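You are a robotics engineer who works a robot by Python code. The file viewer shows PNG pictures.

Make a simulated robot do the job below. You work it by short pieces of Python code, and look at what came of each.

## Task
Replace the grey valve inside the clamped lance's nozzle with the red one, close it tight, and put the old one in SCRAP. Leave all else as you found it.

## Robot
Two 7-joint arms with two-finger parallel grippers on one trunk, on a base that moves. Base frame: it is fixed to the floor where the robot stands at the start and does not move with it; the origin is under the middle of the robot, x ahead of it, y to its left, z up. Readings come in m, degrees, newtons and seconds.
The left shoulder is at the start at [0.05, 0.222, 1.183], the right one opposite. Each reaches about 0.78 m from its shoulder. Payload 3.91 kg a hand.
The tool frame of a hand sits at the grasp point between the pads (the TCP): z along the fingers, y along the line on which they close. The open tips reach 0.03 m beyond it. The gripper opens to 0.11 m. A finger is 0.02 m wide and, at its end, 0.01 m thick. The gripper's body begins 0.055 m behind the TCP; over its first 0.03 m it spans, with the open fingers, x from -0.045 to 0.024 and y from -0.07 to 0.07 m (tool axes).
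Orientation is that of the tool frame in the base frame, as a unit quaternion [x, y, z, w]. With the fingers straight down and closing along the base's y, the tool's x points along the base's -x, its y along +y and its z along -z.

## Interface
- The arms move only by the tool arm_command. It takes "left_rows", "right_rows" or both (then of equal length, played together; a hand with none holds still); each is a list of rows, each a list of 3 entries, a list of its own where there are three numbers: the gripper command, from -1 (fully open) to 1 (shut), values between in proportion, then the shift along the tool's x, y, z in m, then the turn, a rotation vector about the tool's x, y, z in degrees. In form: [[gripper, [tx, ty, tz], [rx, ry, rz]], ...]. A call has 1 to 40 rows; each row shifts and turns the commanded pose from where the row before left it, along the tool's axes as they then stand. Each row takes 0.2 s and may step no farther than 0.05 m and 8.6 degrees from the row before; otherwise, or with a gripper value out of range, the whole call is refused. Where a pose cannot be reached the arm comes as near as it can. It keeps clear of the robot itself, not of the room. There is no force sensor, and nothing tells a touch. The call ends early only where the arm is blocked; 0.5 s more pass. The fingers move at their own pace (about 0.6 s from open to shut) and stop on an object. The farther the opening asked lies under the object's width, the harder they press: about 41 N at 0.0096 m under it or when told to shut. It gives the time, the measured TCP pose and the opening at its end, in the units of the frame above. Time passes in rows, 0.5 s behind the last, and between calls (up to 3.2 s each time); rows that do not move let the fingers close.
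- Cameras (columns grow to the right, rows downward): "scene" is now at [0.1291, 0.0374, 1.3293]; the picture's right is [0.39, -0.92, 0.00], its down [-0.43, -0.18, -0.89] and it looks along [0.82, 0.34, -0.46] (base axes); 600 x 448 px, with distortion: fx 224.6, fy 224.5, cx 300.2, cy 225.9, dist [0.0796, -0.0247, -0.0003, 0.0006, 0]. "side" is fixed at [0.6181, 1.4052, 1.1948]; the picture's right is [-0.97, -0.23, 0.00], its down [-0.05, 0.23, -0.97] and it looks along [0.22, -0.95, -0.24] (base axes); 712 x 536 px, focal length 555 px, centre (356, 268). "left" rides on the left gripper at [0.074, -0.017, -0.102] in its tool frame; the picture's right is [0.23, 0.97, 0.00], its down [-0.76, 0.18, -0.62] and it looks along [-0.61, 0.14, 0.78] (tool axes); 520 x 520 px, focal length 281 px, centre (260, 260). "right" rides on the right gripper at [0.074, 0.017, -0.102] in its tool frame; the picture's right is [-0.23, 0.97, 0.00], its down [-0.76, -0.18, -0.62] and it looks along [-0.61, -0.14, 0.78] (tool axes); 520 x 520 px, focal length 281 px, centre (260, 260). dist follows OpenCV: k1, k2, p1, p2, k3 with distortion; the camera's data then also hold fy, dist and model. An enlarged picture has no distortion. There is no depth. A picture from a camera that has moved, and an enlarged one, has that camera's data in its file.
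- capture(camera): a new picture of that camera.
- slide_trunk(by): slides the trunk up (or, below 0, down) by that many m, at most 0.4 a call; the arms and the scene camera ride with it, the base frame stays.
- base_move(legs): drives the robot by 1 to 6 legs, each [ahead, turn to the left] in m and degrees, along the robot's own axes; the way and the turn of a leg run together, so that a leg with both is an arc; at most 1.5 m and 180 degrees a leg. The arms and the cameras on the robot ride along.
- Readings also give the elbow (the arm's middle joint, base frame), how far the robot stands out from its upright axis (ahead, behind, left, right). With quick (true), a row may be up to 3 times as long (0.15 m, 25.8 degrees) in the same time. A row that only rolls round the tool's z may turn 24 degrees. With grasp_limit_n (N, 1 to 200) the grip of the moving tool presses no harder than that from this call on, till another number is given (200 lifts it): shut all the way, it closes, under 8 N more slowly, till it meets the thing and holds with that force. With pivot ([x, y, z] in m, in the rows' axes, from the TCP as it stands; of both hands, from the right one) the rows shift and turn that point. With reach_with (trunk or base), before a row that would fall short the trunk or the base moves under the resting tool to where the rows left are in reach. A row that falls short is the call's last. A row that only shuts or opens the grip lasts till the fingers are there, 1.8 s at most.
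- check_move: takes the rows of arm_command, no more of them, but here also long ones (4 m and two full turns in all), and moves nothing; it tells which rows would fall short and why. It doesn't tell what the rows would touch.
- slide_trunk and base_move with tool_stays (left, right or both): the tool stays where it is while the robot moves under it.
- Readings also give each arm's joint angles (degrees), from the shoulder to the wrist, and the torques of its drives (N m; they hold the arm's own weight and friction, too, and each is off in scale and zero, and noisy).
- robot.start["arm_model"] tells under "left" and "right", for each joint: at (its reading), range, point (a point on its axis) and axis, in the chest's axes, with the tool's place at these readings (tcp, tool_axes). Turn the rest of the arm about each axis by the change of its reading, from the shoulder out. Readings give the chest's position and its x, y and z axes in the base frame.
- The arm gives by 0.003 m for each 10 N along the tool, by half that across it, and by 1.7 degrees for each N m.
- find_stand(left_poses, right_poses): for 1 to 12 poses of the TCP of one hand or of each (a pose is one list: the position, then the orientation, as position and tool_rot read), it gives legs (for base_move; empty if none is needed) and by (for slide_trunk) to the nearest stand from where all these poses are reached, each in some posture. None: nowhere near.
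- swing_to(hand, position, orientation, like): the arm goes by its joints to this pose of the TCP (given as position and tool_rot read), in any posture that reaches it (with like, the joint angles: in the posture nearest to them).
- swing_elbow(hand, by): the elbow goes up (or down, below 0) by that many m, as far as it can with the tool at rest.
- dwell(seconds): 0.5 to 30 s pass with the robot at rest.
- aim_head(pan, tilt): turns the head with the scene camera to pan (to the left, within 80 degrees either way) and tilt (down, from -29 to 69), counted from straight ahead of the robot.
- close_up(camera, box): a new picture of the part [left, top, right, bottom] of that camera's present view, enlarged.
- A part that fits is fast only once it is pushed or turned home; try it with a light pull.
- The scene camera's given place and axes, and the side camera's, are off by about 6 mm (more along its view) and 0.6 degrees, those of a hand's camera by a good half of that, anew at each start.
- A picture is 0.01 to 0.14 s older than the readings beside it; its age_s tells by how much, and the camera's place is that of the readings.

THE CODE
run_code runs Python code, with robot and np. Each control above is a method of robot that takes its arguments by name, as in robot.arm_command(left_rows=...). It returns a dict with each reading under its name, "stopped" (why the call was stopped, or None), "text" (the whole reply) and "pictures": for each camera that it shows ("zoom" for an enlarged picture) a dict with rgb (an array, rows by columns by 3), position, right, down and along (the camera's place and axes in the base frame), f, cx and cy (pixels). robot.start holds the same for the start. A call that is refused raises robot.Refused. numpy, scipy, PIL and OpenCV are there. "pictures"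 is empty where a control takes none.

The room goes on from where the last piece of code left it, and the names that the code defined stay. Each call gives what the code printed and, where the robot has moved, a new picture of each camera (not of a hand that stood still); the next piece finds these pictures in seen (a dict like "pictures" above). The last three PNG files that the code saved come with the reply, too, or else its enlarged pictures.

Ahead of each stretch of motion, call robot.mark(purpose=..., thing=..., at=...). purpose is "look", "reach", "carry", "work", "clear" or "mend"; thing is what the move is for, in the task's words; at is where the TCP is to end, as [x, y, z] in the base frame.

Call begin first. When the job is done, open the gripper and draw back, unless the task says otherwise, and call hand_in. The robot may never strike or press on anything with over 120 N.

Request:
begin()

```text
The code runs in /workdir/runs/start0.
time_s: 0.0
left_position: [0.3219, 0.2421, 1.0421]
left_tool_rot: [0.0, 1.0, 0.0, 0.0]
left_grip_width: 0.1099
left_joint angles: [-29.6, 127.1, 31.3, 131.3, 112.6, -66.9, 55.9]
left_joint torques: [7.79, 4.21, 4.23, -2.38, 0.05, 0.04, 0.05]
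left_elbow: [0.1574, 0.4489, 1.3408]
right_position: [0.4616, -0.0603, 1.0587]
right_tool_rot: [-0.001, 1.0, 0.0, 0.001]
right_grip_width: 0.11
right_joint angles: [91.1, 21.7, -79.1, 88.7, -89.2, 101.4, -112.7]
right_joint torques: [14.01, 0.16, 5.25, 2.57, -0.1, 0.16, 0.05]
right_elbow: [0.3364, -0.314, 1.1902]
trunk travel left (down, up): [-0.425, 0.057]
robot x, y, heading: [-0.0006, -0.0015, 0.0]
stands out: [0.506, 0.293, 0.526, 0.378]
chest position: [0.0002, 0.0005, 1.183]
chest axes: [[1.0, 0.0, 0.0], [0.0, 1.0, 0.0], [0.0, 0.0, 1.0]]
head pan, tilt: [22.7, 27.5]
at 0 s; pictures: scene, right, left, side
```

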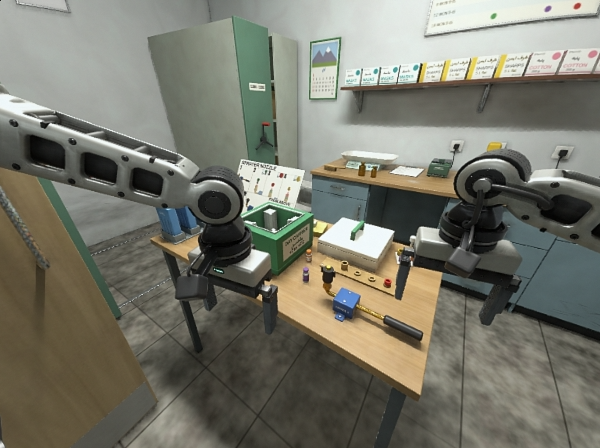

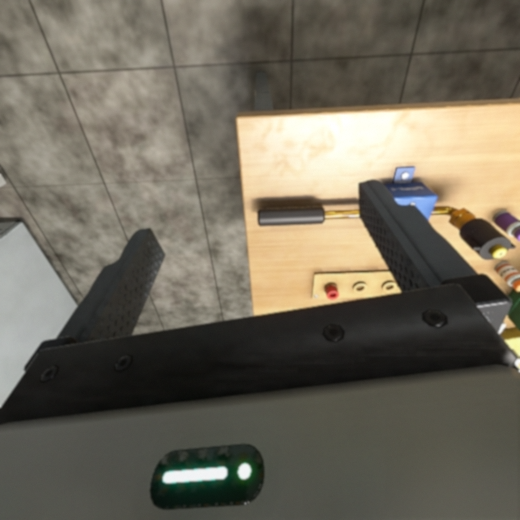

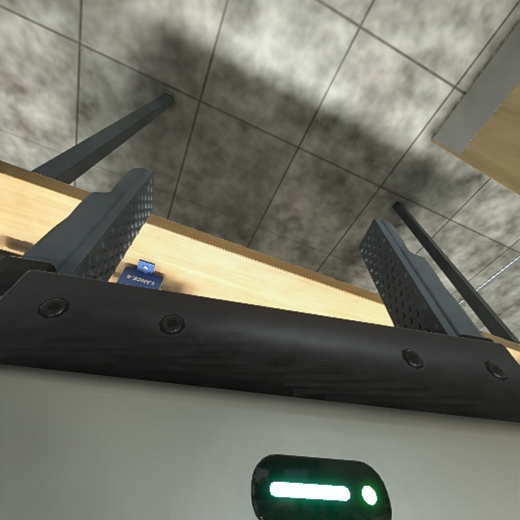

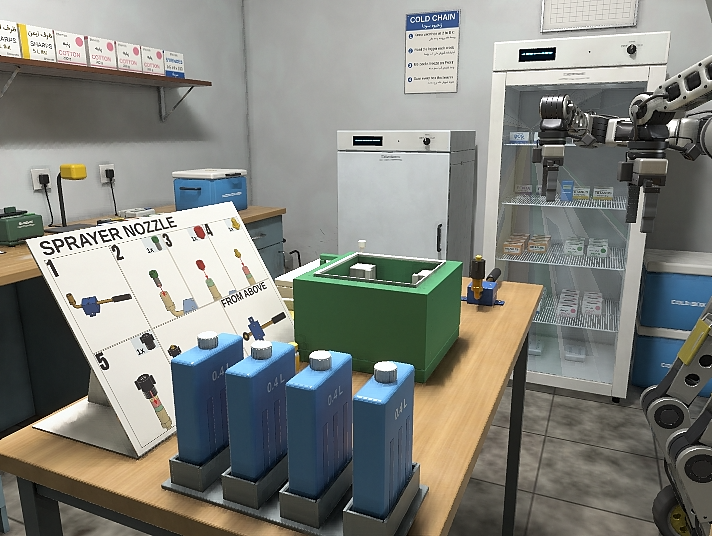

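```python
from PIL import Image
import os
def save(p,name):
    Image.fromarray(p['rgb']).save(name)
print(robot.start.keys())
print(robot.start['arm_model'])
r=robot.close_up(camera='scene',box=[290,230,430,350]); z1=r['pictures']['zoom']; save(z1,'a.png'); print(r['text'])
r=robot.close_up(camera='scene',box=[230,150,330,230]); save(r['pictures']['zoom'],'b.png')
r=robot.close_up(camera='side',box=[20,190,310,470]); save(r['pictures']['zoom'],'c.png')
print({k:v for k,v in z1.items() if k!='rgb'})
```

```text
dict_keys(['stopped', 'text', 'time_s', 'left_position', 'left_tool_rot', 'left_grip_width', 'left_joint angles', 'left_joint torques', 'left_elbow', 'right_position', 'right_tool_rot', 'right_grip_width', 'right_joint angles', 'right_joint torques', 'right_elbow', 'trunk travel left (down, up)', 'robot x, y, heading', 'stands out', 'chest position', 'chest axes', 'head pan, tilt', 'pictures', 'arm_model'])
{'left': {'at': [-29.57, 127.14, 31.29, 131.26, 112.64, -66.87, 55.93], 'range': [[-66.0, 170.0], [-23.0, 147.0], [-147.0, 147.0], [2.0, 144.0], [-164.0, 164.0], [-115.0, 115.0], [-172.0, 172.0]], 'point': [[0.05, 0.1578, 0.0], [0.05, 0.2222, 0.0], [0.0766, 0.2934, 0.0469], [0.1576, 0.4532, 0.155], [0.2221, 0.3909, 0.1259], [0.3232, 0.2418, 0.0491], [0.3232, 0.2418, -0.0059]], 'axis': [[0.0, -1.0, 0.0], [0.8698, 0.0, -0.4934], [-0.2979, -0.7972, -0.5251], [0.1155, 0.516, -0.8488], [-0.5159, 0.7614, 0.3926], [-0.8279, -0.5609, -0.0002], [-0.0002, 0.0001, 1.0]], 'slides': [False, False, False, False, False, False, False], 'tcp': [0.3232, 0.2418, -0.1409], 'tool_axes': [[-1.0, -0.0008, -0.0002], [-0.0008, 1.0, -0.0001], [0.0002, -0.0001, -1.0]]}, 'right': {'at': [91.14, 21.67, -79.08, 88.72, -89.17, 101.36, -112.75], 'range': [[-66.0, 170.0], [-23.0, 147.0], [-147.0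, 147.0], [2.0, 144.0], [-164.0, 164.0], [-115.0, 115.0], [-172.0, 172.0]], 'point': [[0.05, -0.1578, 0.0], [0.05, -0.2222, 0.0], [0.133, -0.2552, 0.0016], [0.3337, -0.3139, 0.0094], [0.3871, -0.2384, 0.0279], [0.4614, -0.0613, 0.0665], [0.4614, -0.0613, 0.0115]], 'axis': [[0.0, -1.0, 0.0], [0.0199, 0.0, -0.9998], [0.9292, -0.3692, 0.0185], [-0.0895, -0.1761, 0.9803], [0.3794, 0.904, 0.197], [-0.9221, 0.387, 0.0002], [-0.0001, 0.0002, -1.0]], 'slides': [False, False, False, False, False, False, False], 'tcp': [0.4614, -0.0613, -0.1235], 'tool_axes': [[-1.0, 0.0003, 0.0001], [0.0003, 1.0, 0.0002], [-0.0001, 0.0002, -1.0]]}}
3.80 times; it has an f, cx and cy of its own
{'position': array([0.1291, 0.0374, 1.3293]), 'right': array([ 0.3866, -0.9223,  0.    ]), 'down': array([-0.4262, -0.1787, -0.8868]), 'along': array([ 0.8179,  0.3428, -0.4622]), 'f': 853.6, 'cx': 78.4, 'cy': -15.4, 'age_s': 0.039}
at 0 s; pictures: a.png, b.png, c.png
```

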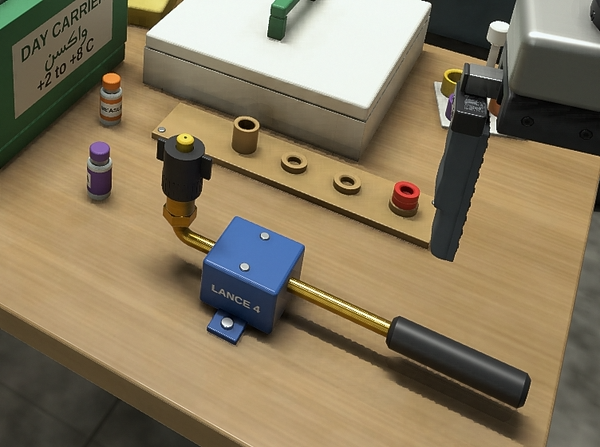

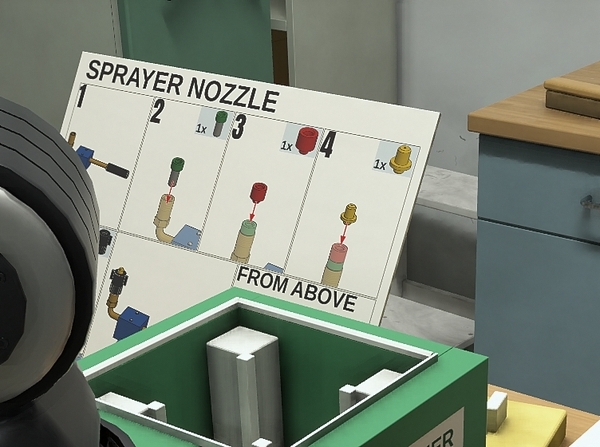

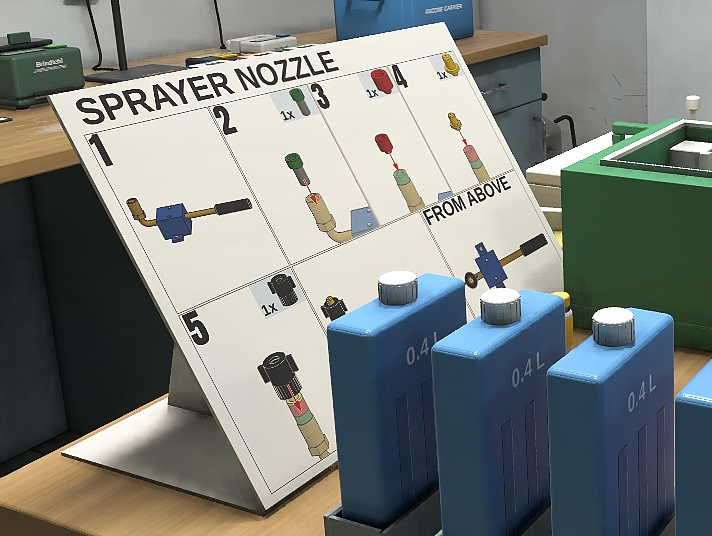

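```python
r=robot.close_up(camera='scene',box=[305,255,355,305]); save(r['pictures']['zoom'],'a.png')
r=robot.close_up(camera='side',box=[440,240,530,320]); save(r['pictures']['zoom'],'b.png')
r=robot.close_up(camera='side',box=[100,200,270,330]); save(r['pictures']['zoom'],'c.png')
```

```text
at 0 s; pictures: a.png, b.png, c.png
```

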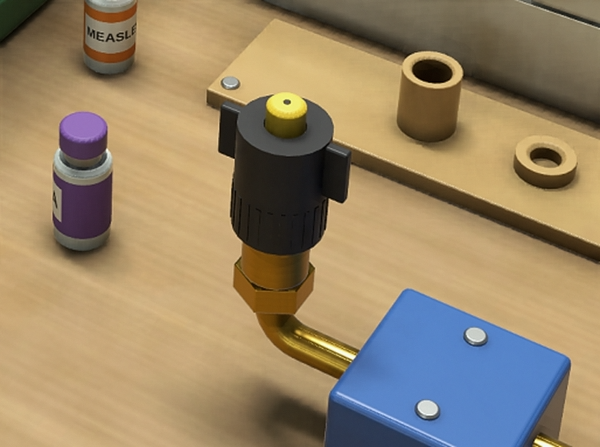

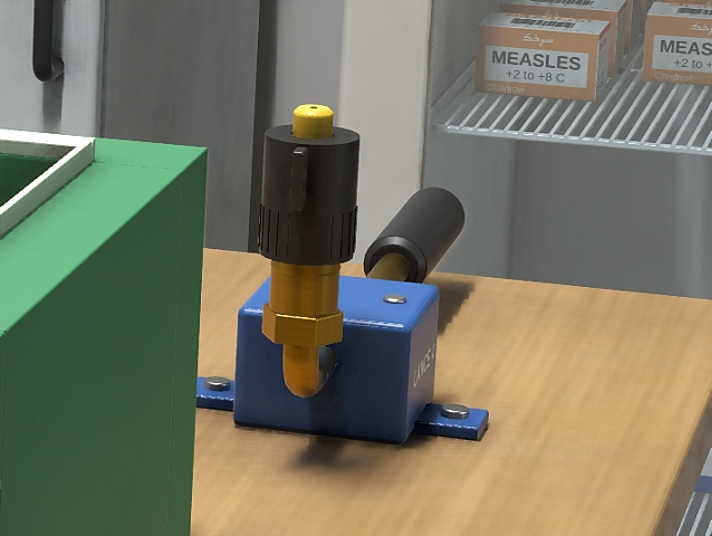

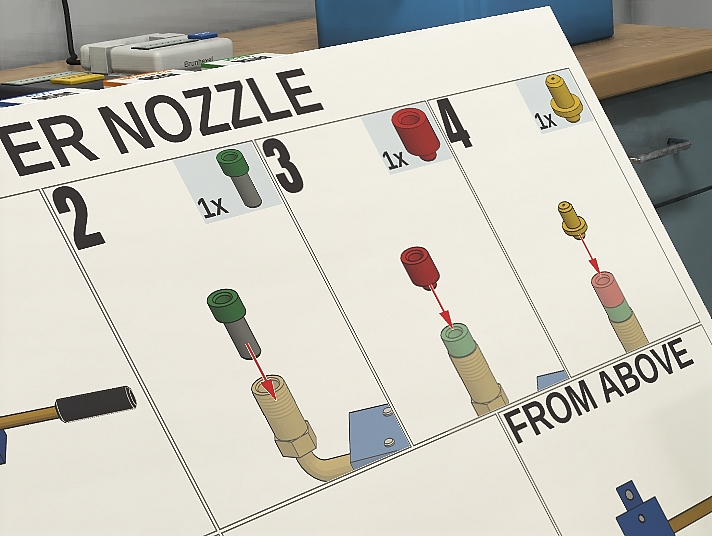

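```python
r=robot.close_up(camera='scene',box=[360,230,450,300]); save(r['pictures']['zoom'],'a.png')
r=robot.close_up(camera='right',box=[300,150,520,370]); save(r['pictures']['zoom'],'b.png')
r=robot.close_up(camera='scene',box=[270,200,360,290]); save(r['pictures']['zoom'],'c.png')
```

```text
at 0 s; pictures: a.png, b.png, c.png
```

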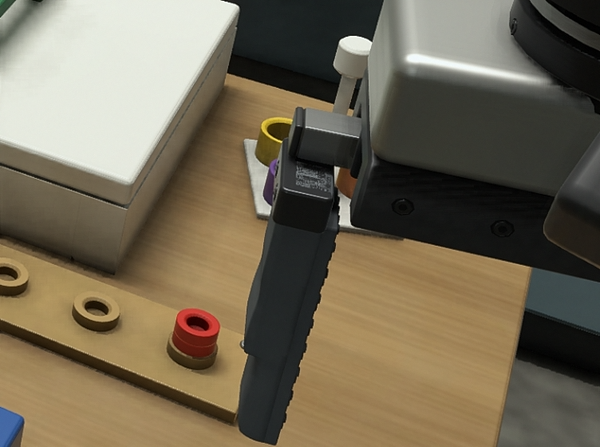

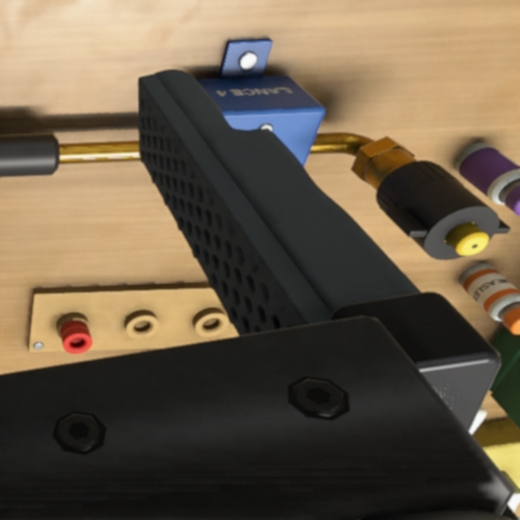

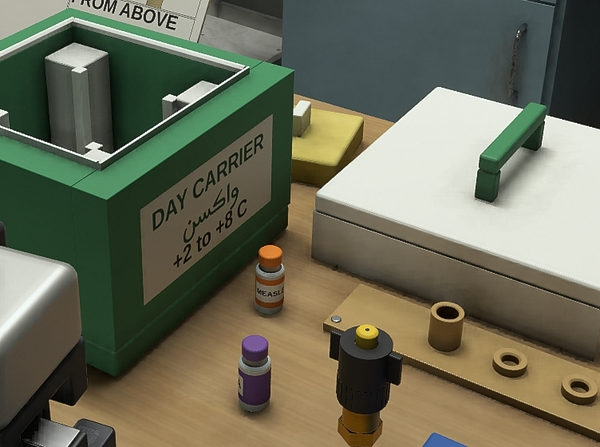

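```python
r=robot.close_up(camera='scene',box=[140,170,460,410]); save(r['pictures']['zoom'],'a.png')
r=robot.close_up(camera='side',box=[250,220,560,450]); save(r['pictures']['zoom'],'b.png')
r=robot.close_up(camera='scene',box=[300,130,480,265]); save(r['pictures']['zoom'],'c.png')
```

```text
at 0 s; pictures: a.png, b.png, c.png
```

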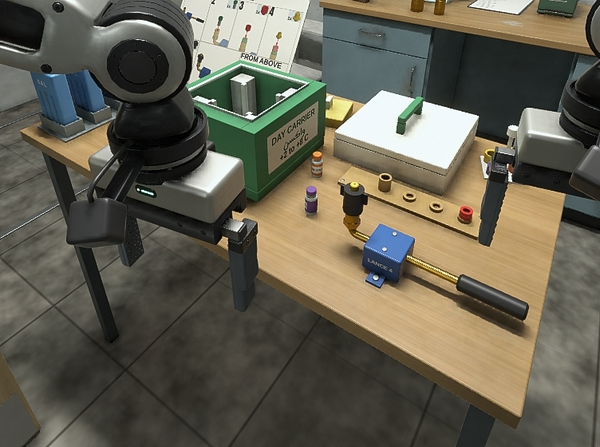

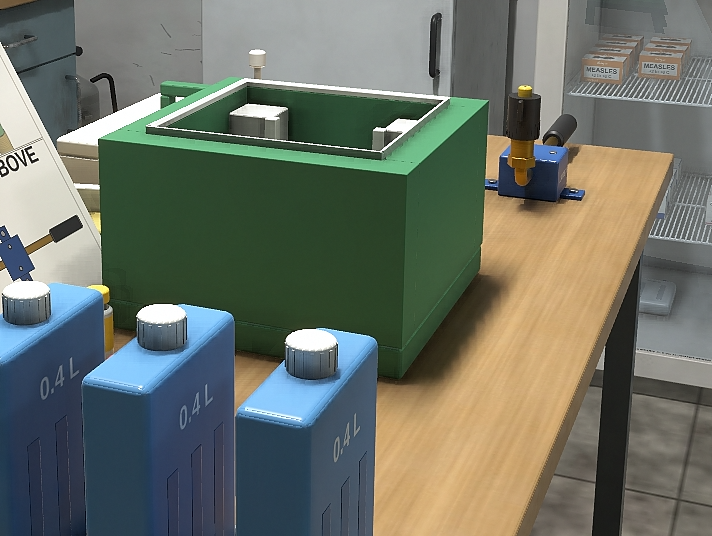

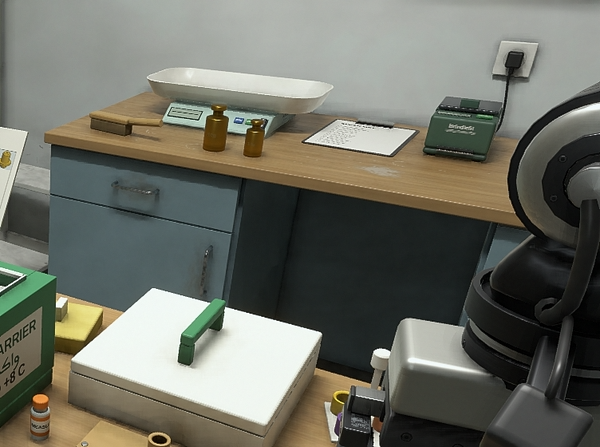

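```python
import cv2
from scipy.spatial.transform import Rotation as Rot
np.set_printoptions(precision=4,suppress=True,linewidth=150)
def ray(p,u,v):
    if 'dist' in p and p['dist'] is not None and np.any(np.array(p['dist'])!=0):
        K=np.array([[p['f'],0,p['cx']],[0,p.get('fy',p['f']),p['cy']],[0,0,1]])
        x,y=cv2.undistortPoints(np.array([[[u,v]]],float),K,np.array(p['dist'],float))[0,0]
    else:
        x=(u-p['cx'])/p['f']; y=(v-p['cy'])/p['f']
    d=np.array(p['along'])+x*np.array(p['right'])+y*np.array(p['down'])
    return np.array(p['position'],float), d/np.linalg.norm(d)
def tri(*rays):
    A=np.zeros((3,3));b=np.zeros(3)
    for o,d in rays:
        M=np.eye(3)-np.outer(d,d);A+=M;b+=M@o
    X=np.linalg.solve(A,b)
    return X,[np.linalg.norm(np.cross(X-o,d)) for o,d in rays]
def onz(p,u,v,z):
    o,d=ray(p,u,v); return o+d*(z-o[2])/d[2]
def proj(p,X):
    d=np.array(X,float)-np.array(p['position'])
    c=np.array([d@p['right'],d@p['down'],d@p['along']])
    if 'dist' in p and p['dist'] is not None and np.any(np.array(p['dist'])!=0):
        K=np.array([[p['f'],0,p['cx']],[0,p.get('fy',p['f']),p['cy']],[0,0,1]])
        return cv2.projectPoints(c[None],np.zeros(3),np.zeros(3),K,np.array(p['dist'],float))[0][0,0]
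    return np.array([p['cx']+p['f']*c[0]/c[2],p['cy']+p['f']*c[1]/c[2]])
def zoom(cam,box,name=None):
    p=robot.close_up(camera=cam,box=[int(round(b)) for b in box])['pictures']['zoom']
    if name: save(p,name)
    return p
S1=zoom('scene',[305,255,355,305]); D1=zoom('side',[440,240,530,320]); R1=zoom('right',[300,150,520,370]); S0=zoom('scene',[290,230,430,350])
print('tip top',tri(ray(S1,287,102),ray(D1,314,107),ray(R1,474,244)))
print('tip top',tri(ray(S1,287,102),ray(D1,314,107)))
print('tip top',tri(ray(S1,287,102),ray(R1,474,244)))
print('front screw',tri(ray(S0,227,323),ray(D1,455,410),ray(R1,248,61)))
print('clamp top screw',tri(ray(S1,428,408),ray(D1,394,298),ray(R1,267,129)))
print('red',tri(ray(S0,406,190),ray(R1,77,342)))
print('ring3',tri(ray(S0,347,181),ray(R1,142,324)))
print('ring2',tri(ray(S0,294,160),ray(R1,210,322)))
for c in robot.start['pictures']: print(c,{k:v for k,v in robot.start['pictures'][c].items() if k!='rgb'})
```

```text
tip top (array([0.6247, 0.1618, 0.929 ]), [np.float64(0.00842424134481986), np.float64(0.0019592481849637707), np.float64(0.006787554427929457)])
tip top (array([0.6275, 0.1621, 0.9311]), [np.float64(0.005051085441410204), np.float64(0.005051085441410113)])
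tip top (array([0.6149, 0.1564, 0.9388]), [np.float64(0.0070610079775287726), np.float64(0.0070610079775290276)])
front screw (array([0.5724, 0.1072, 0.8119]), [np.float64(0.00906360732863698), np.float64(0.0035602635209648057), np.float64(0.005991190551793021)])
clamp top screw (array([0.5945, 0.1031, 0.8499]), [np.float64(0.008931414379736121), np.float64(0.0028449064227918687), np.float64(0.006602956022649282)])
red (array([ 0.7166, -0.0033,  0.8626]), [np.float64(0.00673115817778774), np.float64(0.0067311581777877594)])
ring3 (array([0.7276, 0.042 , 0.8469]), [np.float64(0.007570736932933895), np.float64(0.0075707369329337595)])
ring2 (array([0.745 , 0.0889, 0.8401]), [np.float64(0.008456062753009938), np.float64(0.008456062753009936)])
scene {'position': array([0.1291, 0.0374, 1.3293]), 'right': array([ 0.3866, -0.9223,  0.    ]), 'down': array([-0.4262, -0.1787, -0.8868]), 'along': array([ 0.8179,  0.3428, -0.4622]), 'f': 224.6, 'cx': 300.2, 'cy': 225.9, 'fy': 224.5, 'dist': array([ 0.0796, -0.0247, -0.0003,  0.0006,  0.    ]), 'model': 'radial', 'age_s': 0.039}
right {'position': array([ 0.3874, -0.0443,  1.1611]), 'right': array([0.2286, 0.9735, 0.0001]), 'down': array([ 0.762 , -0.1791,  0.6223]), 'along': array([ 0.6057, -0.1422, -0.7828]), 'f': 281.0, 'cx': 260.0, 'cy': 260.0, 'age_s': 0.033}
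left {'position': array([0.2489, 0.2256, 1.1439]), 'right': array([-0.2283,  0.9736, -0.0003]), 'down': array([0.7618, 0.1788, 0.6226]), 'along': array([ 0.6062,  0.1418, -0.7825]), 'f': 281.0, 'cx': 260.0, 'cy': 260.0, 'age_s': 0.047}
side {'position': array([0.6181, 1.4052, 1.1948]), 'right': array([-0.9742, -0.2258,  0.    ]), 'down': array([-0.0534,  0.2306, -0.9716]), 'along': array([ 0.2194, -0.9465, -0.2367]), 'f': 554.8, 'cx': 356.0, 'cy': 268.0, 'age_s': 0.041}
at 0 s; pictures: 015_zoom.png, 016_zoom.png, 017_zoom.png
```

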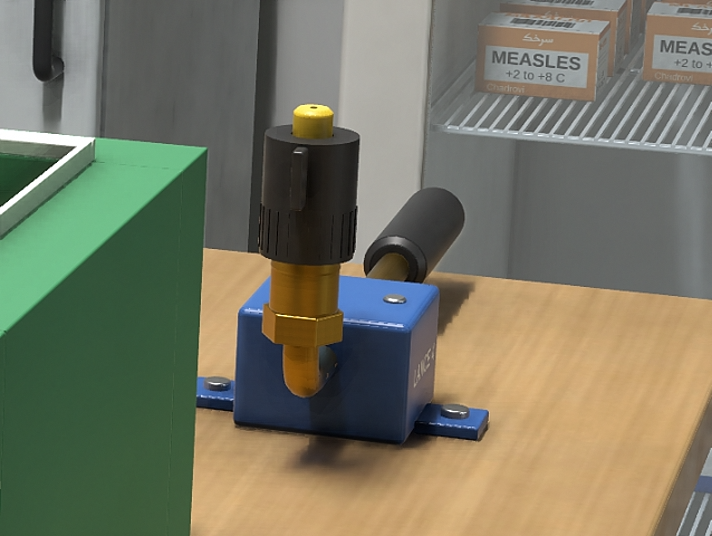

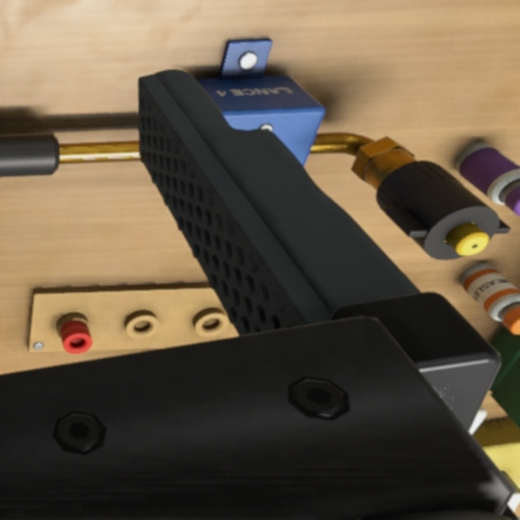

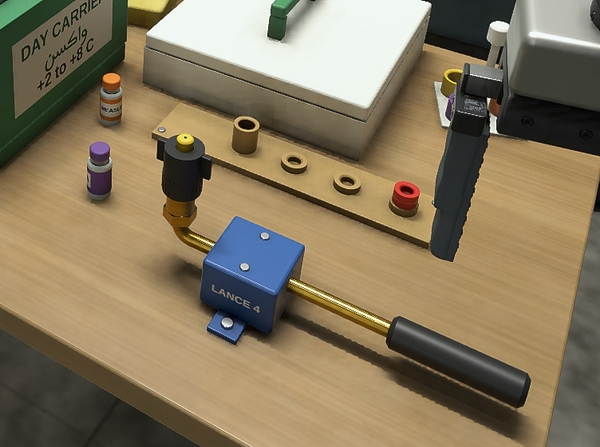

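```python
P=robot.start['pictures']
sc=P['scene'];sd=P['side'];rc=P['right']
print('near right corner',tri(ray(sc,420,394),ray(sd,543,286),ray(rc,237,117)))
for z in (0.79,0.80,0.81):
    print(z,'corner',onz(sc,420,394,z),onz(sd,543,286,z),onz(rc,237,117,z),'left',onz(sc,150,238,z),'edge',onz(rc,519,101,z), 'far right', onz(sc,442,272,z))
    print('  red base',onz(S0,403,208,z+0.005),'ring3',onz(S0,347,184,z+0.012),'ring2',onz(S0,294,162,z+0.012),'cup',onz(S0,245,146,z+0.005),'yel',onz(S0,452,85,z+0.012))
print('leg', onz(sc,199,351,0), onz(rc,262,75,0), onz(P['left'],169,98,0), onz(P['left'],398,205,0))
zoom('side',[560,250,712,536],'a.png')
dn=[0,1,0,0]
print(robot.find_stand(left_poses=[[0.625,0.162,0.90]+dn,[0.625,0.162,1.0]+dn],right_poses=[[0.625,0.162,0.90]+dn,[0.625,0.162,1.0]+dn,[0.77,0.0,0.82]+dn,[0.77,0.1,0.82]+dn])['text'])
```

```text
near right corner (array([ 0.4577, -0.0843,  0.8054]), [np.float64(0.008896585217408723), np.float64(0.004445919299412753), np.float64(0.00620196623888833)])
0.79 corner [ 0.4781 -0.0878  0.79  ] [ 0.451  -0.1268  0.79  ] [ 0.4546 -0.0884  0.79  ] left [0.7058 1.0267 0.79  ] edge [0.5134 0.2358 0.79  ] far right [ 0.9474 -0.1805  0.79  ]
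  red base [ 0.7858 -0.0047  0.795 ] ring3 [0.7908 0.0459 0.802 ] ring2 [0.8036 0.0967 0.802 ] cup [0.8185 0.1468 0.795 ] yel [ 1.0012 -0.0388  0.802 ]
0.8 corner [ 0.4717 -0.0855  0.8   ] [ 0.4552 -0.089   0.8   ] [ 0.4528 -0.0872  0.8   ] left [0.6951 1.0083 0.8   ] edge [0.51   0.2282 0.8   ] far right [ 0.9322 -0.1765  0.8   ]
  red base [ 0.7735 -0.0039  0.805 ] ring3 [0.7783 0.0458 0.812 ] ring2 [0.7908 0.0956 0.812 ] cup [0.8056 0.1448 0.805 ] yel [ 0.9847 -0.0374  0.812 ]
0.81 corner [ 0.4652 -0.0831  0.81  ] [ 0.4593 -0.0511  0.81  ] [ 0.451 -0.086  0.81 ] left [0.6844 0.99   0.81  ] edge [0.5066 0.2207 0.81  ] far right [ 0.917  -0.1724  0.81  ]
  red base [ 0.7612 -0.0031  0.815 ] ring3 [0.7657 0.0456 0.822 ] ring2 [0.778  0.0945 0.822 ] cup [0.7927 0.1427 0.815 ] yel [ 0.9682 -0.0359  0.822 ]
leg [0.7205 0.9544 0.    ] [ 0.4903 -0.0612  0.    ] [ 0.4904 -0.0516  0.    ] [0.6852 0.9654 0.    ]
legs: [[0.0, 36.9], [0.375, 0.0], [0.0, -36.9]]
by: 0.0
at 0 s; pictures: scene, side, a.png
```

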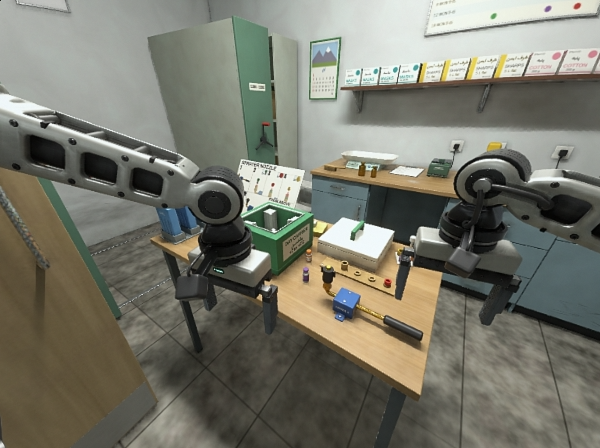

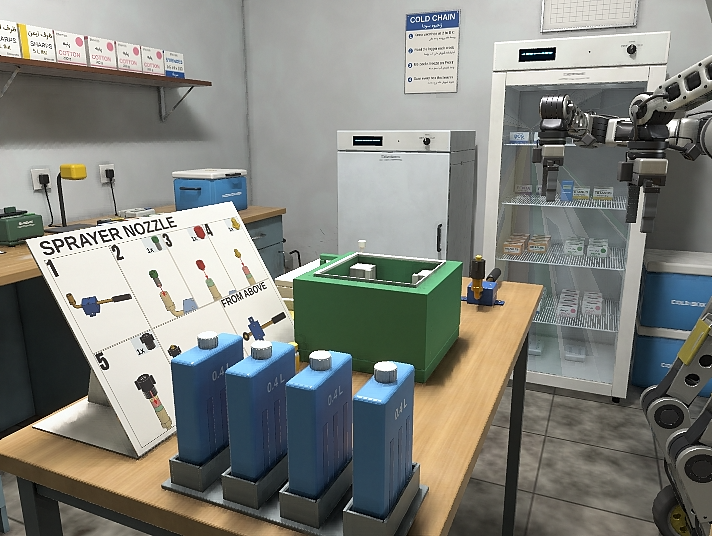

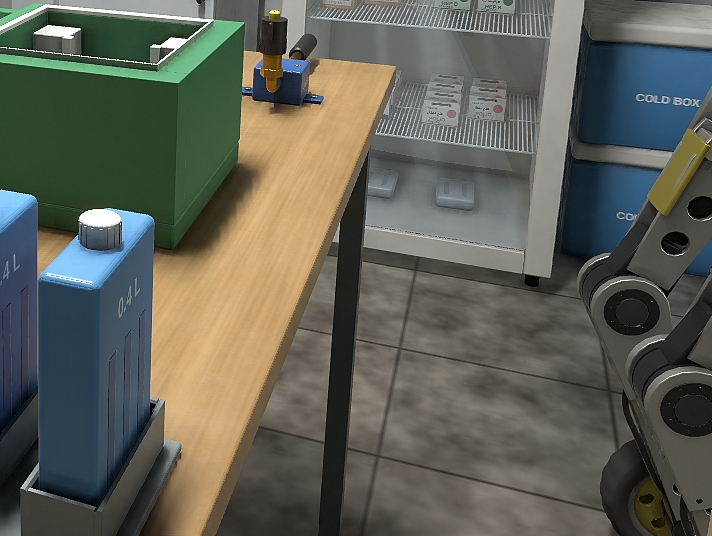

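```python
def ony(p,u,v,y):
    o,d=ray(p,u,v); return o+d*(y-o[1])/d[1]
for y in (0.05,0.1,0.15,0.2,0.25):
    print(y,'Rknee',ony(sd,660,412,-y),'front',ony(sd,642,410,-y),'Lknee',ony(sd,697,466,y),'front',ony(sd,665,462,y),'wheel',ony(sd,652,510,-y), 'thigh',ony(sd,711,310,-y))
# green carrier, white box, vials
print('carrier',tri(ray(sc,312.5,214),ray(sd,293,277)), onz(sc,274,279,0.8), onz(sd,425,383,0.8), onz(sd,459,325,0.8),onz(sc,309,252,0.8))
print('vials',onz(S0,99,195,0.8),onz(S0,110,122,0.8))
print('white box',onz(S0,360,160,0.8),onz(S0,145,82,0.8))
for lp in ([],):
    print(robot.find_stand(right_poses=[[0.625,0.162,0.90]+dn,[0.625,0.162,1.0]+dn,[0.77,0.0,0.84]+dn,[0.78,0.05,0.84]+dn])['text'])
    print(robot.find_stand(left_poses=[[0.625,0.162,0.90]+dn,[0.625,0.162,1.0]+dn,[0.77,0.0,0.84]+dn,[0.78,0.05,0.84]+dn])['text'])
```

```text
0.05 Rknee [ 0.1453 -0.05    0.4907] front [ 0.1883 -0.05    0.4912] Lknee [0.0797 0.05   0.4065] front [0.1509 0.05   0.407 ] wheel [ 0.1307 -0.05    0.2002] thigh [ 0.065  -0.05    0.7742]
0.1 Rknee [ 0.1291 -0.1     0.4665] front [ 0.1736 -0.1     0.467 ] Lknee [0.0996 0.1    0.4355] front [0.1681 0.1    0.4361] wheel [ 0.114 -0.1    0.166] thigh [ 0.046  -0.1     0.7598]
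0.15 Rknee [ 0.1128 -0.15    0.4423] front [ 0.1588 -0.15    0.4429] Lknee [0.1195 0.15   0.4646] front [0.1854 0.15   0.4651] wheel [ 0.0972 -0.15    0.1318] thigh [ 0.027  -0.15    0.7453]
0.2 Rknee [ 0.0966 -0.2     0.4181] front [ 0.144  -0.2     0.4187] Lknee [0.1393 0.2    0.4937] front [0.2026 0.2    0.4942] wheel [ 0.0805 -0.2     0.0977] thigh [ 0.008  -0.2     0.7309]
0.25 Rknee [ 0.0803 -0.25    0.3939] front [ 0.1293 -0.25    0.3945] Lknee [0.1592 0.25   0.5228] front [0.2198 0.25   0.5233] wheel [ 0.0638 -0.25    0.0635] thigh [-0.011  -0.25    0.7164]
carrier (array([1.0006, 0.3435, 0.9056]), [np.float64(0.0033733541173883433), np.float64(0.003373354117388374)]) [0.6598 0.3591 0.8   ] [0.6967 0.57   0.8   ] [0.6569 0.2734 0.8   ] [0.8629 0.3052 0.8   ]
vials [0.6906 0.2524 0.8   ] [0.7972 0.2823 0.8   ]
white box [0.8337 0.0389 0.8   ] [0.8802 0.2727 0.8   ]
legs: [[0.0, 36.9], [0.375, 0.0], [0.0, -36.9]]
by: 0.0
legs: [[0.0, -45.0], [0.2121, 0.0], [0.0, 15.0]]
by: -0.1
at 0 s; pictures: scene, side
```

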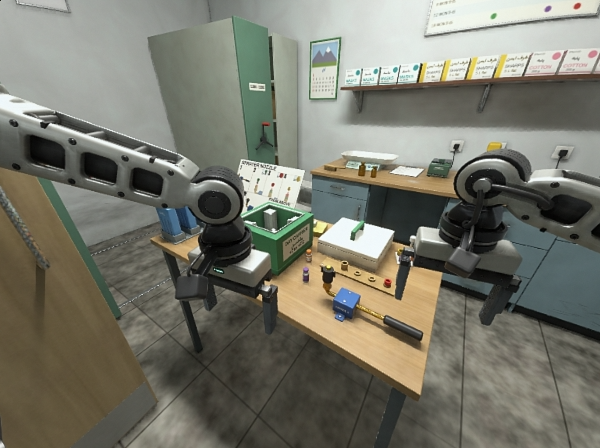

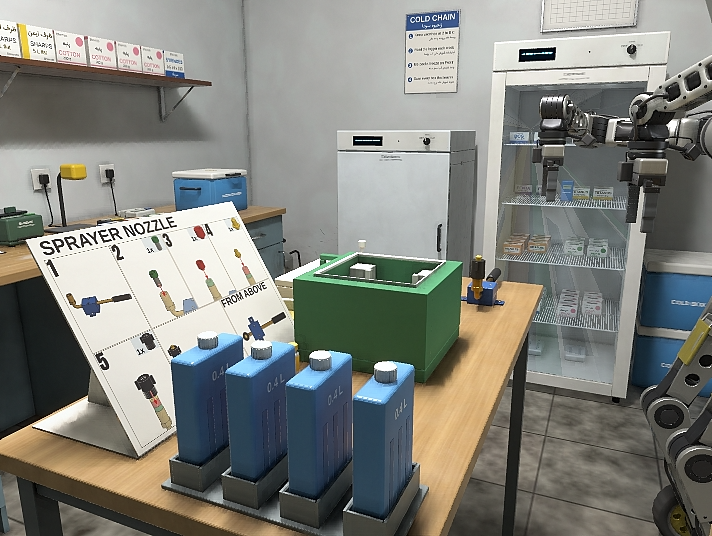

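```python
lc=P['left']
print('door corner',onz(sc,157,401,0),onz(lc,432,143,0),onz(lc,519,25,0),onz(sc,100,447,0))
print('door top edge ray', ony(sc,48,185,0.85), ony(sc,48,185,0.9))
AM=robot.start['arm_model']
def fk(side,q):
    m=AM[side]; T=np.eye(4); pts=[]
    for i in range(7):
        a=np.array(m['axis'][i]);a/=np.linalg.norm(a);p=np.array(m['point'][i])
        pts.append((T@np.r_[p,1])[:3])
        R=Rot.from_rotvec(a*np.radians(q[i]-m['at'][i])).as_matrix()
        Ti=np.eye(4);Ti[:3,:3]=R;Ti[:3,3]=p-R@p;T=T@Ti
    E=np.eye(4);E[:3,:3]=np.array(m['tool_axes']).T;E[:3,3]=m['tcp']
    return T@E,np.array(pts)
from scipy.optimize import least_squares
def ik(side,pos,R,q0,w=1e-4):
    rg=np.array(AM[side]['range'])
    def f(q):
        T,_=fk(side,q)
        return np.r_[(T[:3,3]-pos)*10,Rot.from_matrix(T[:3,:3]@R.T).as_rotvec(),w*(q-q0)]
    s=least_squares(f,np.clip(q0,rg[:,0]+1e-3,rg[:,1]-1e-3),bounds=(rg[:,0],rg[:,1]))
    return s.x,np.linalg.norm(f(s.x)[:6])
def Rdown(yaw):  # fingers down; yaw = turn about base z from the start pose
    return Rot.from_euler('z',yaw,degrees=True).as_matrix()@np.diag([-1.,1,-1])
def tochest(X,b,cz=1.183):
    Rb=Rot.from_euler('z',b[2],degrees=True).as_matrix()
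    return Rb.T@(np.array(X)-np.array([b[0],b[1],cz]))
for b in ([0.28,0.16,0],[0.28,0.2,-11],[0.30,0.2,-11]):
    print(b)
    for side,X in (('left',[0.625,0.162,0.92]),('left',[0.625,0.162,1.02]),('right',[0.625,0.162,0.93]),('right',[0.775,0,0.85]),('right',[0.79,0.096,0.85]),('right',[0.96,-0.08,0.9])):
        q,e=ik(side,tochest(X,b),Rdown(0),np.array(AM[side]['at']))
        print(side,X,q.round(0),round(e,4),fk(side,q)[1][3])
```

```text
door corner [0.4457 0.951  0.    ] [0.4128 0.9538 0.    ] [0.0371 1.0063 0.    ] [ 0.2305  1.0222 -0.    ]
door top edge ray [0.4177 0.85   1.1433] [0.4354 0.9    1.1318]
[0.28, 0.16, 0]
left [0.625, 0.162, 0.92] [-66. 147.  49. 127.  86. -29.  90.] 0.716 [0.2908 0.3717 0.0928]
left [0.625, 0.162, 1.02] [-66. 147.  69. 124. 101. -52.  86.] 0.447 [0.2902 0.3686 0.0992]
right [0.625, 0.162, 0.93] [  77.   16.  -89.  108. -103.   92.  -88.] 0.0 [ 0.3334 -0.2864 -0.0673]
right [0.775, 0, 0.85] [  72.   32.  -90.   81. -104.   78. -130.] 0.0 [ 0.3    -0.3636 -0.0805]
right [0.79, 0.096, 0.85] [  73.   15.  -91.   68. -103.   79. -126.] 0.0 [ 0.3295 -0.2819 -0.0854]
right [0.96, -0.08, 0.9] [  81.    8.  -93.   13.  -90.   68. -172.] 0.2454 [ 0.3438 -0.2425 -0.0476]
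[0.28, 0.2, -11]
left [0.625, 0.162, 0.92] [-66. 147.  49. 126.  88. -33.  88.] 0.5605 [0.2908 0.3718 0.0927]
left [0.625, 0.162, 1.02] [-66. 147.  70. 123. 102. -59.  85.] 0.3126 [0.2901 0.3686 0.0994]
right [0.625, 0.162, 0.93] [  77.   11.  -89.  104. -103.   92.  -88.] 0.0 [ 0.3382 -0.2601 -0.0669]
right [0.775, 0, 0.85] [  73.   19.  -90.   67. -103.   79. -131.] 0.0 [ 0.325  -0.3023 -0.0832]
right [0.79, 0.096, 0.85] [  74.    3.  -91.   55. -103.   79. -127.] 0.0 [ 0.336  -0.2191 -0.0849]
right [0.96, -0.08, 0.9] [  80.   -3.  -95.    8.  -89.   57. -169.] 0.466 [ 0.3417 -0.1887 -0.0525]
[0.3, 0.2, -11]
left [0.625, 0.162, 0.92] [-66. 147.  49. 129.  86. -33.  91.] 0.5676 [0.2908 0.3717 0.0928]
left [0.625, 0.162, 1.02] [-66. 147.  71. 126. 102. -58.  89.] 0.3184 [0.2901 0.3685 0.0996]
right [0.625, 0.162, 0.93] [  76.   12.  -89.  108. -103.   92.  -84.] 0.0 [ 0.337  -0.2637 -0.07  ]
right [0.775, 0, 0.85] [  73.   23.  -90.   74. -104.   79. -127.] 0.0 [ 0.3193 -0.3192 -0.084 ]
right [0.79, 0.096, 0.85] [  73.    7.  -91.   64. -104.   80. -122.] 0.0 [ 0.3349 -0.2381 -0.087 ]
right [0.96, -0.08, 0.9] [  80.   -2.  -91.    8.  -92.   62. -169.] 0.3638 [ 0.3422 -0.1894 -0.0504]
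at 0 s; pictures: none, as the robot has not moved
```

```python
def endpose(legs,s=(0,0,0)):
    x,y,h=s
    for d,t in legs:
        a=np.radians(t); c=d if abs(a)<1e-6 else d*np.sin(a/2)/(a/2)
        x+=c*np.cos(np.radians(h)+a/2); y+=c*np.sin(np.radians(h)+a/2); h+=t
    return x,y,h
legs=[[0.04,43],[0.125,0],[0.17,-35]]
print(endpose(legs))
robot.mark(purpose='reach',thing="the lance's nozzle cap",at=[0.625,0.162,0.93])
r=robot.base_move(legs=legs); print(r['text'])
r=robot.aim_head(pan=-28,tilt=50); print(r['text'])
```

```text
(np.float64(0.2788335303915286), np.float64(0.17162247228547714), 8)
time_s: 9.1
left_position: [0.5517, 0.4608, 1.0422]
left_tool_rot: [-0.082, 0.997, 0.001, -0.001]
left_grip_width: 0.1099
left_joint angles: [-29.5, 127.2, 31.3, 131.2, 112.7, -66.9, 55.9]
left_joint torques: [7.67, 4.16, 4.05, -2.19, 0.03, 0.03, 0.06]
left_elbow: [0.353, 0.6392, 1.3387]
right_position: [0.738, 0.1845, 1.0589]
right_tool_rot: [-0.081, 0.997, 0.0, 0.0]
right_grip_width: 0.11
right_joint angles: [91.1, 21.6, -79.1, 88.7, -89.2, 101.3, -112.8]
right_joint torques: [13.48, 0.56, 5.31, 2.31, -0.08, 0.16, 0.02]
right_elbow: [0.6511, -0.0845, 1.1919]
trunk travel left (down, up): [-0.425, 0.057]
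robot x, y, heading: [0.2738, 0.1666, 9.5]
stands out: [0.507, 0.293, 0.525, 0.378]
chest position: [0.2735, 0.1705, 1.182]
chest axes: [[0.9867, 0.1628, 0.0], [-0.1628, 0.9867, 0.0], [0.0, 0.0, 1.0]]
head pan, tilt: [22.7, 27.5]
stopped in leg 3: the robot was blocked (the scanner: something stands in the base's way); the commanded pose is now the measured one
time_s: 10.7
left_position: [0.5517, 0.4608, 1.0422]
left_tool_rot: [-0.082, 0.997, 0.001, -0.001]
left_grip_width: 0.1099
left_joint angles: [-29.5, 127.2, 31.3, 131.2, 112.7, -66.9, 55.9]
left_joint torques: [7.71, 4.26, 4.22, -2.26, 0.04, 0.05, 0.05]
left_elbow: [0.353, 0.6392, 1.3387]
right_position: [0.738, 0.1845, 1.0589]
right_tool_rot: [-0.081, 0.997, 0.0, 0.0]
right_grip_width: 0.11
right_joint angles: [91.1, 21.6, -79.1, 88.7, -89.2, 101.3, -112.8]
right_joint torques: [13.77, 0.24, 5.32, 2.55, -0.05, 0.14, 0.02]
right_elbow: [0.6511, -0.0845, 1.1919]
trunk travel left (down, up): [-0.425, 0.057]
robot x, y, heading: [0.2738, 0.1666, 9.5]
stands out: [0.507, 0.293, 0.525, 0.378]
chest position: [0.2735, 0.1705, 1.182]
chest axes: [[0.9867, 0.1628, 0.0], [-0.1628, 0.9867, 0.0], [0.0, 0.0, 1.0]]
head pan, tilt: [-28.1, 50.0]
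at 11 s; pictures: scene, right, left, side
```

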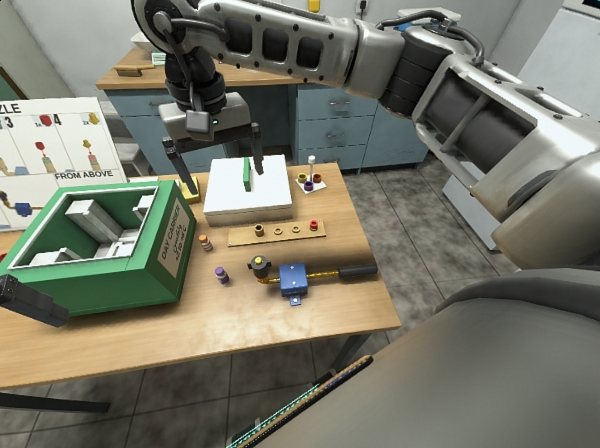

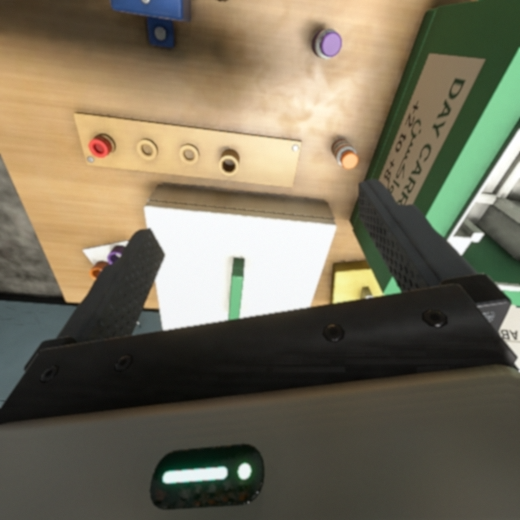

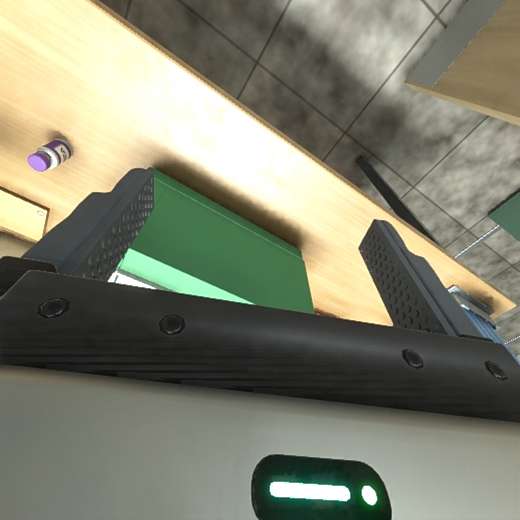

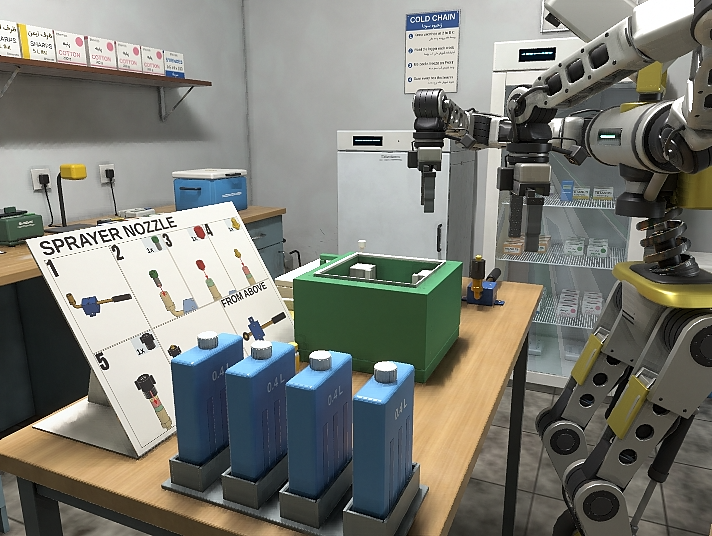

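```python
V1=dict(seen)
A=zoom('scene',[210,145,350,255],'a.png')
B=zoom('scene',[0,90,160,290],'b.png')
C=zoom('left',[280,240,520,400],'c.png')
```

```text
at 11 s; pictures: a.png, b.png, c.png
```

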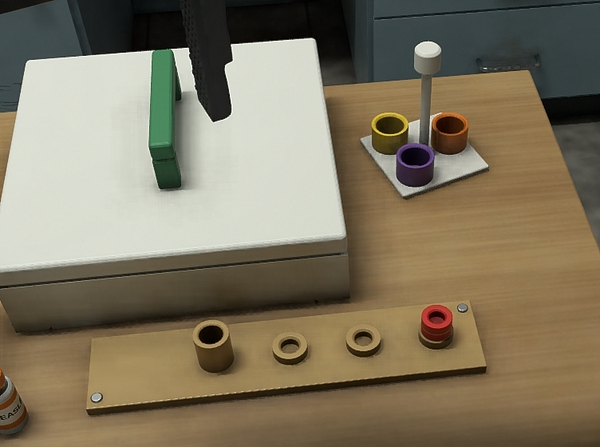

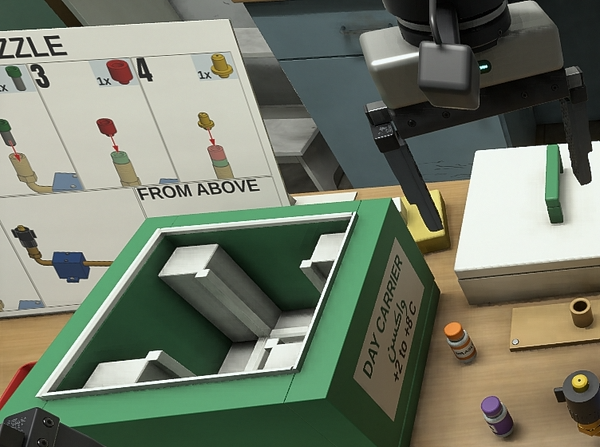

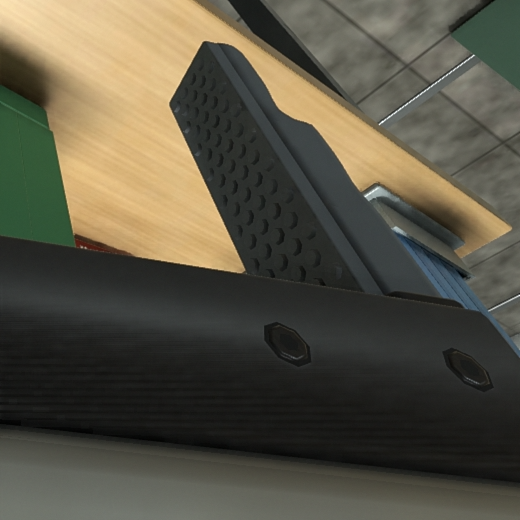

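```python
C=zoom('left',[300,290,360,350],'a.png')
B=zoom('scene',[0,225,60,285],'b.png')
D=zoom('side',[200,320,330,420],'c.png')
print(onz(V1['left'],316,312,0.82),onz(V1['left'],338,318,0.80), onz(V1['scene'],5,255,0.83))
```

```text
[0.7905 0.6646 0.82  ] [0.8082 0.7254 0.8   ] [0.8919 0.6976 0.83  ]
at 11 s; pictures: a.png, b.png, c.png
```

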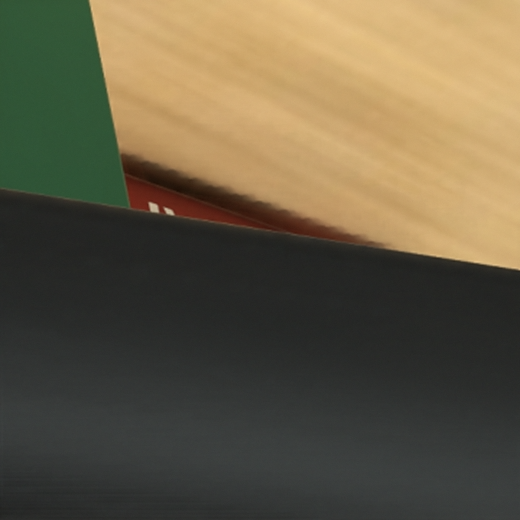

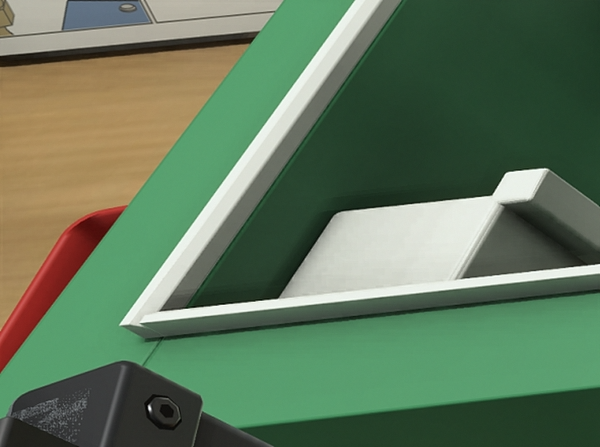

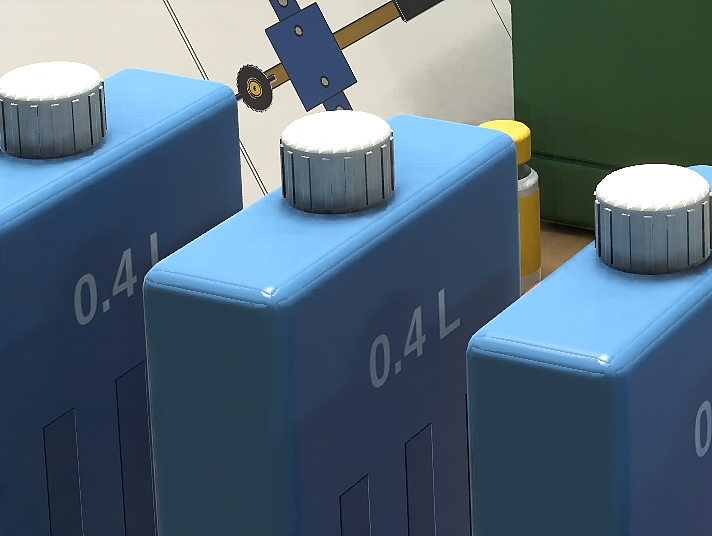

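```python
C=zoom('right',[450,300,520,370]); Image.fromarray(C['rgb']).rotate(180).save('a.png')
B=zoom('scene',[100,160,170,200],'b.png')
print(onz(V1['right'],510,335,0.80),onz(V1['right'],510,335,0.9),onz(V1['right'],510,335,0.95), onz(V1['scene'],137,178,0.83))
D=zoom('side',[250,230,340,320],'c.png')
```

```text
[1.1806 0.6765 0.8   ] [1.0364 0.5411 0.9   ] [0.9643 0.4733 0.95  ] [1.1084 0.4494 0.83  ]
at 11 s; pictures: a.png, b.png, c.png
```

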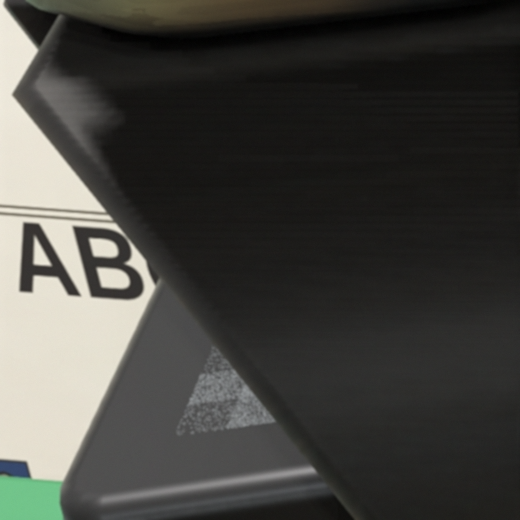

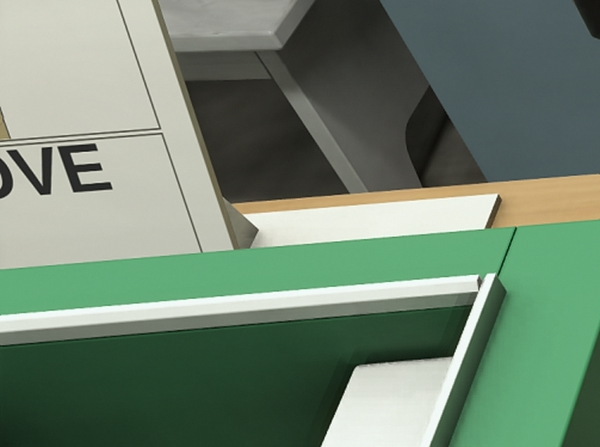

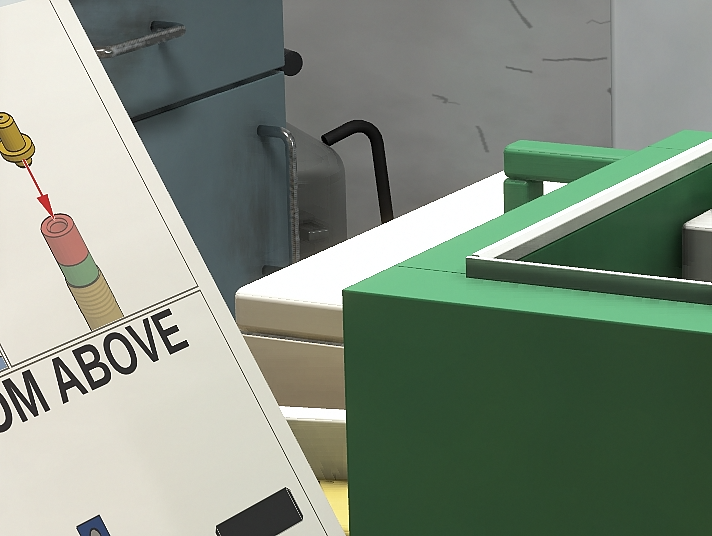

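```python
S2=zoom('scene',[235,245,315,310],'a.png')
R2=zoom('right',[60,0,320,260],'b.png')
D2=zoom('side',[455,248,505,298],'c.png')
print(S2['rgb'].shape,R2['rgb'].shape,D2['rgb'].shape,S2['f'],R2['f'],D2['f'])
```

```text
(447, 600, 3) (520, 520, 3) (536, 712, 3) 1561.1 562.0 5947.1
at 11 s; pictures: a.png, b.png, c.png
```

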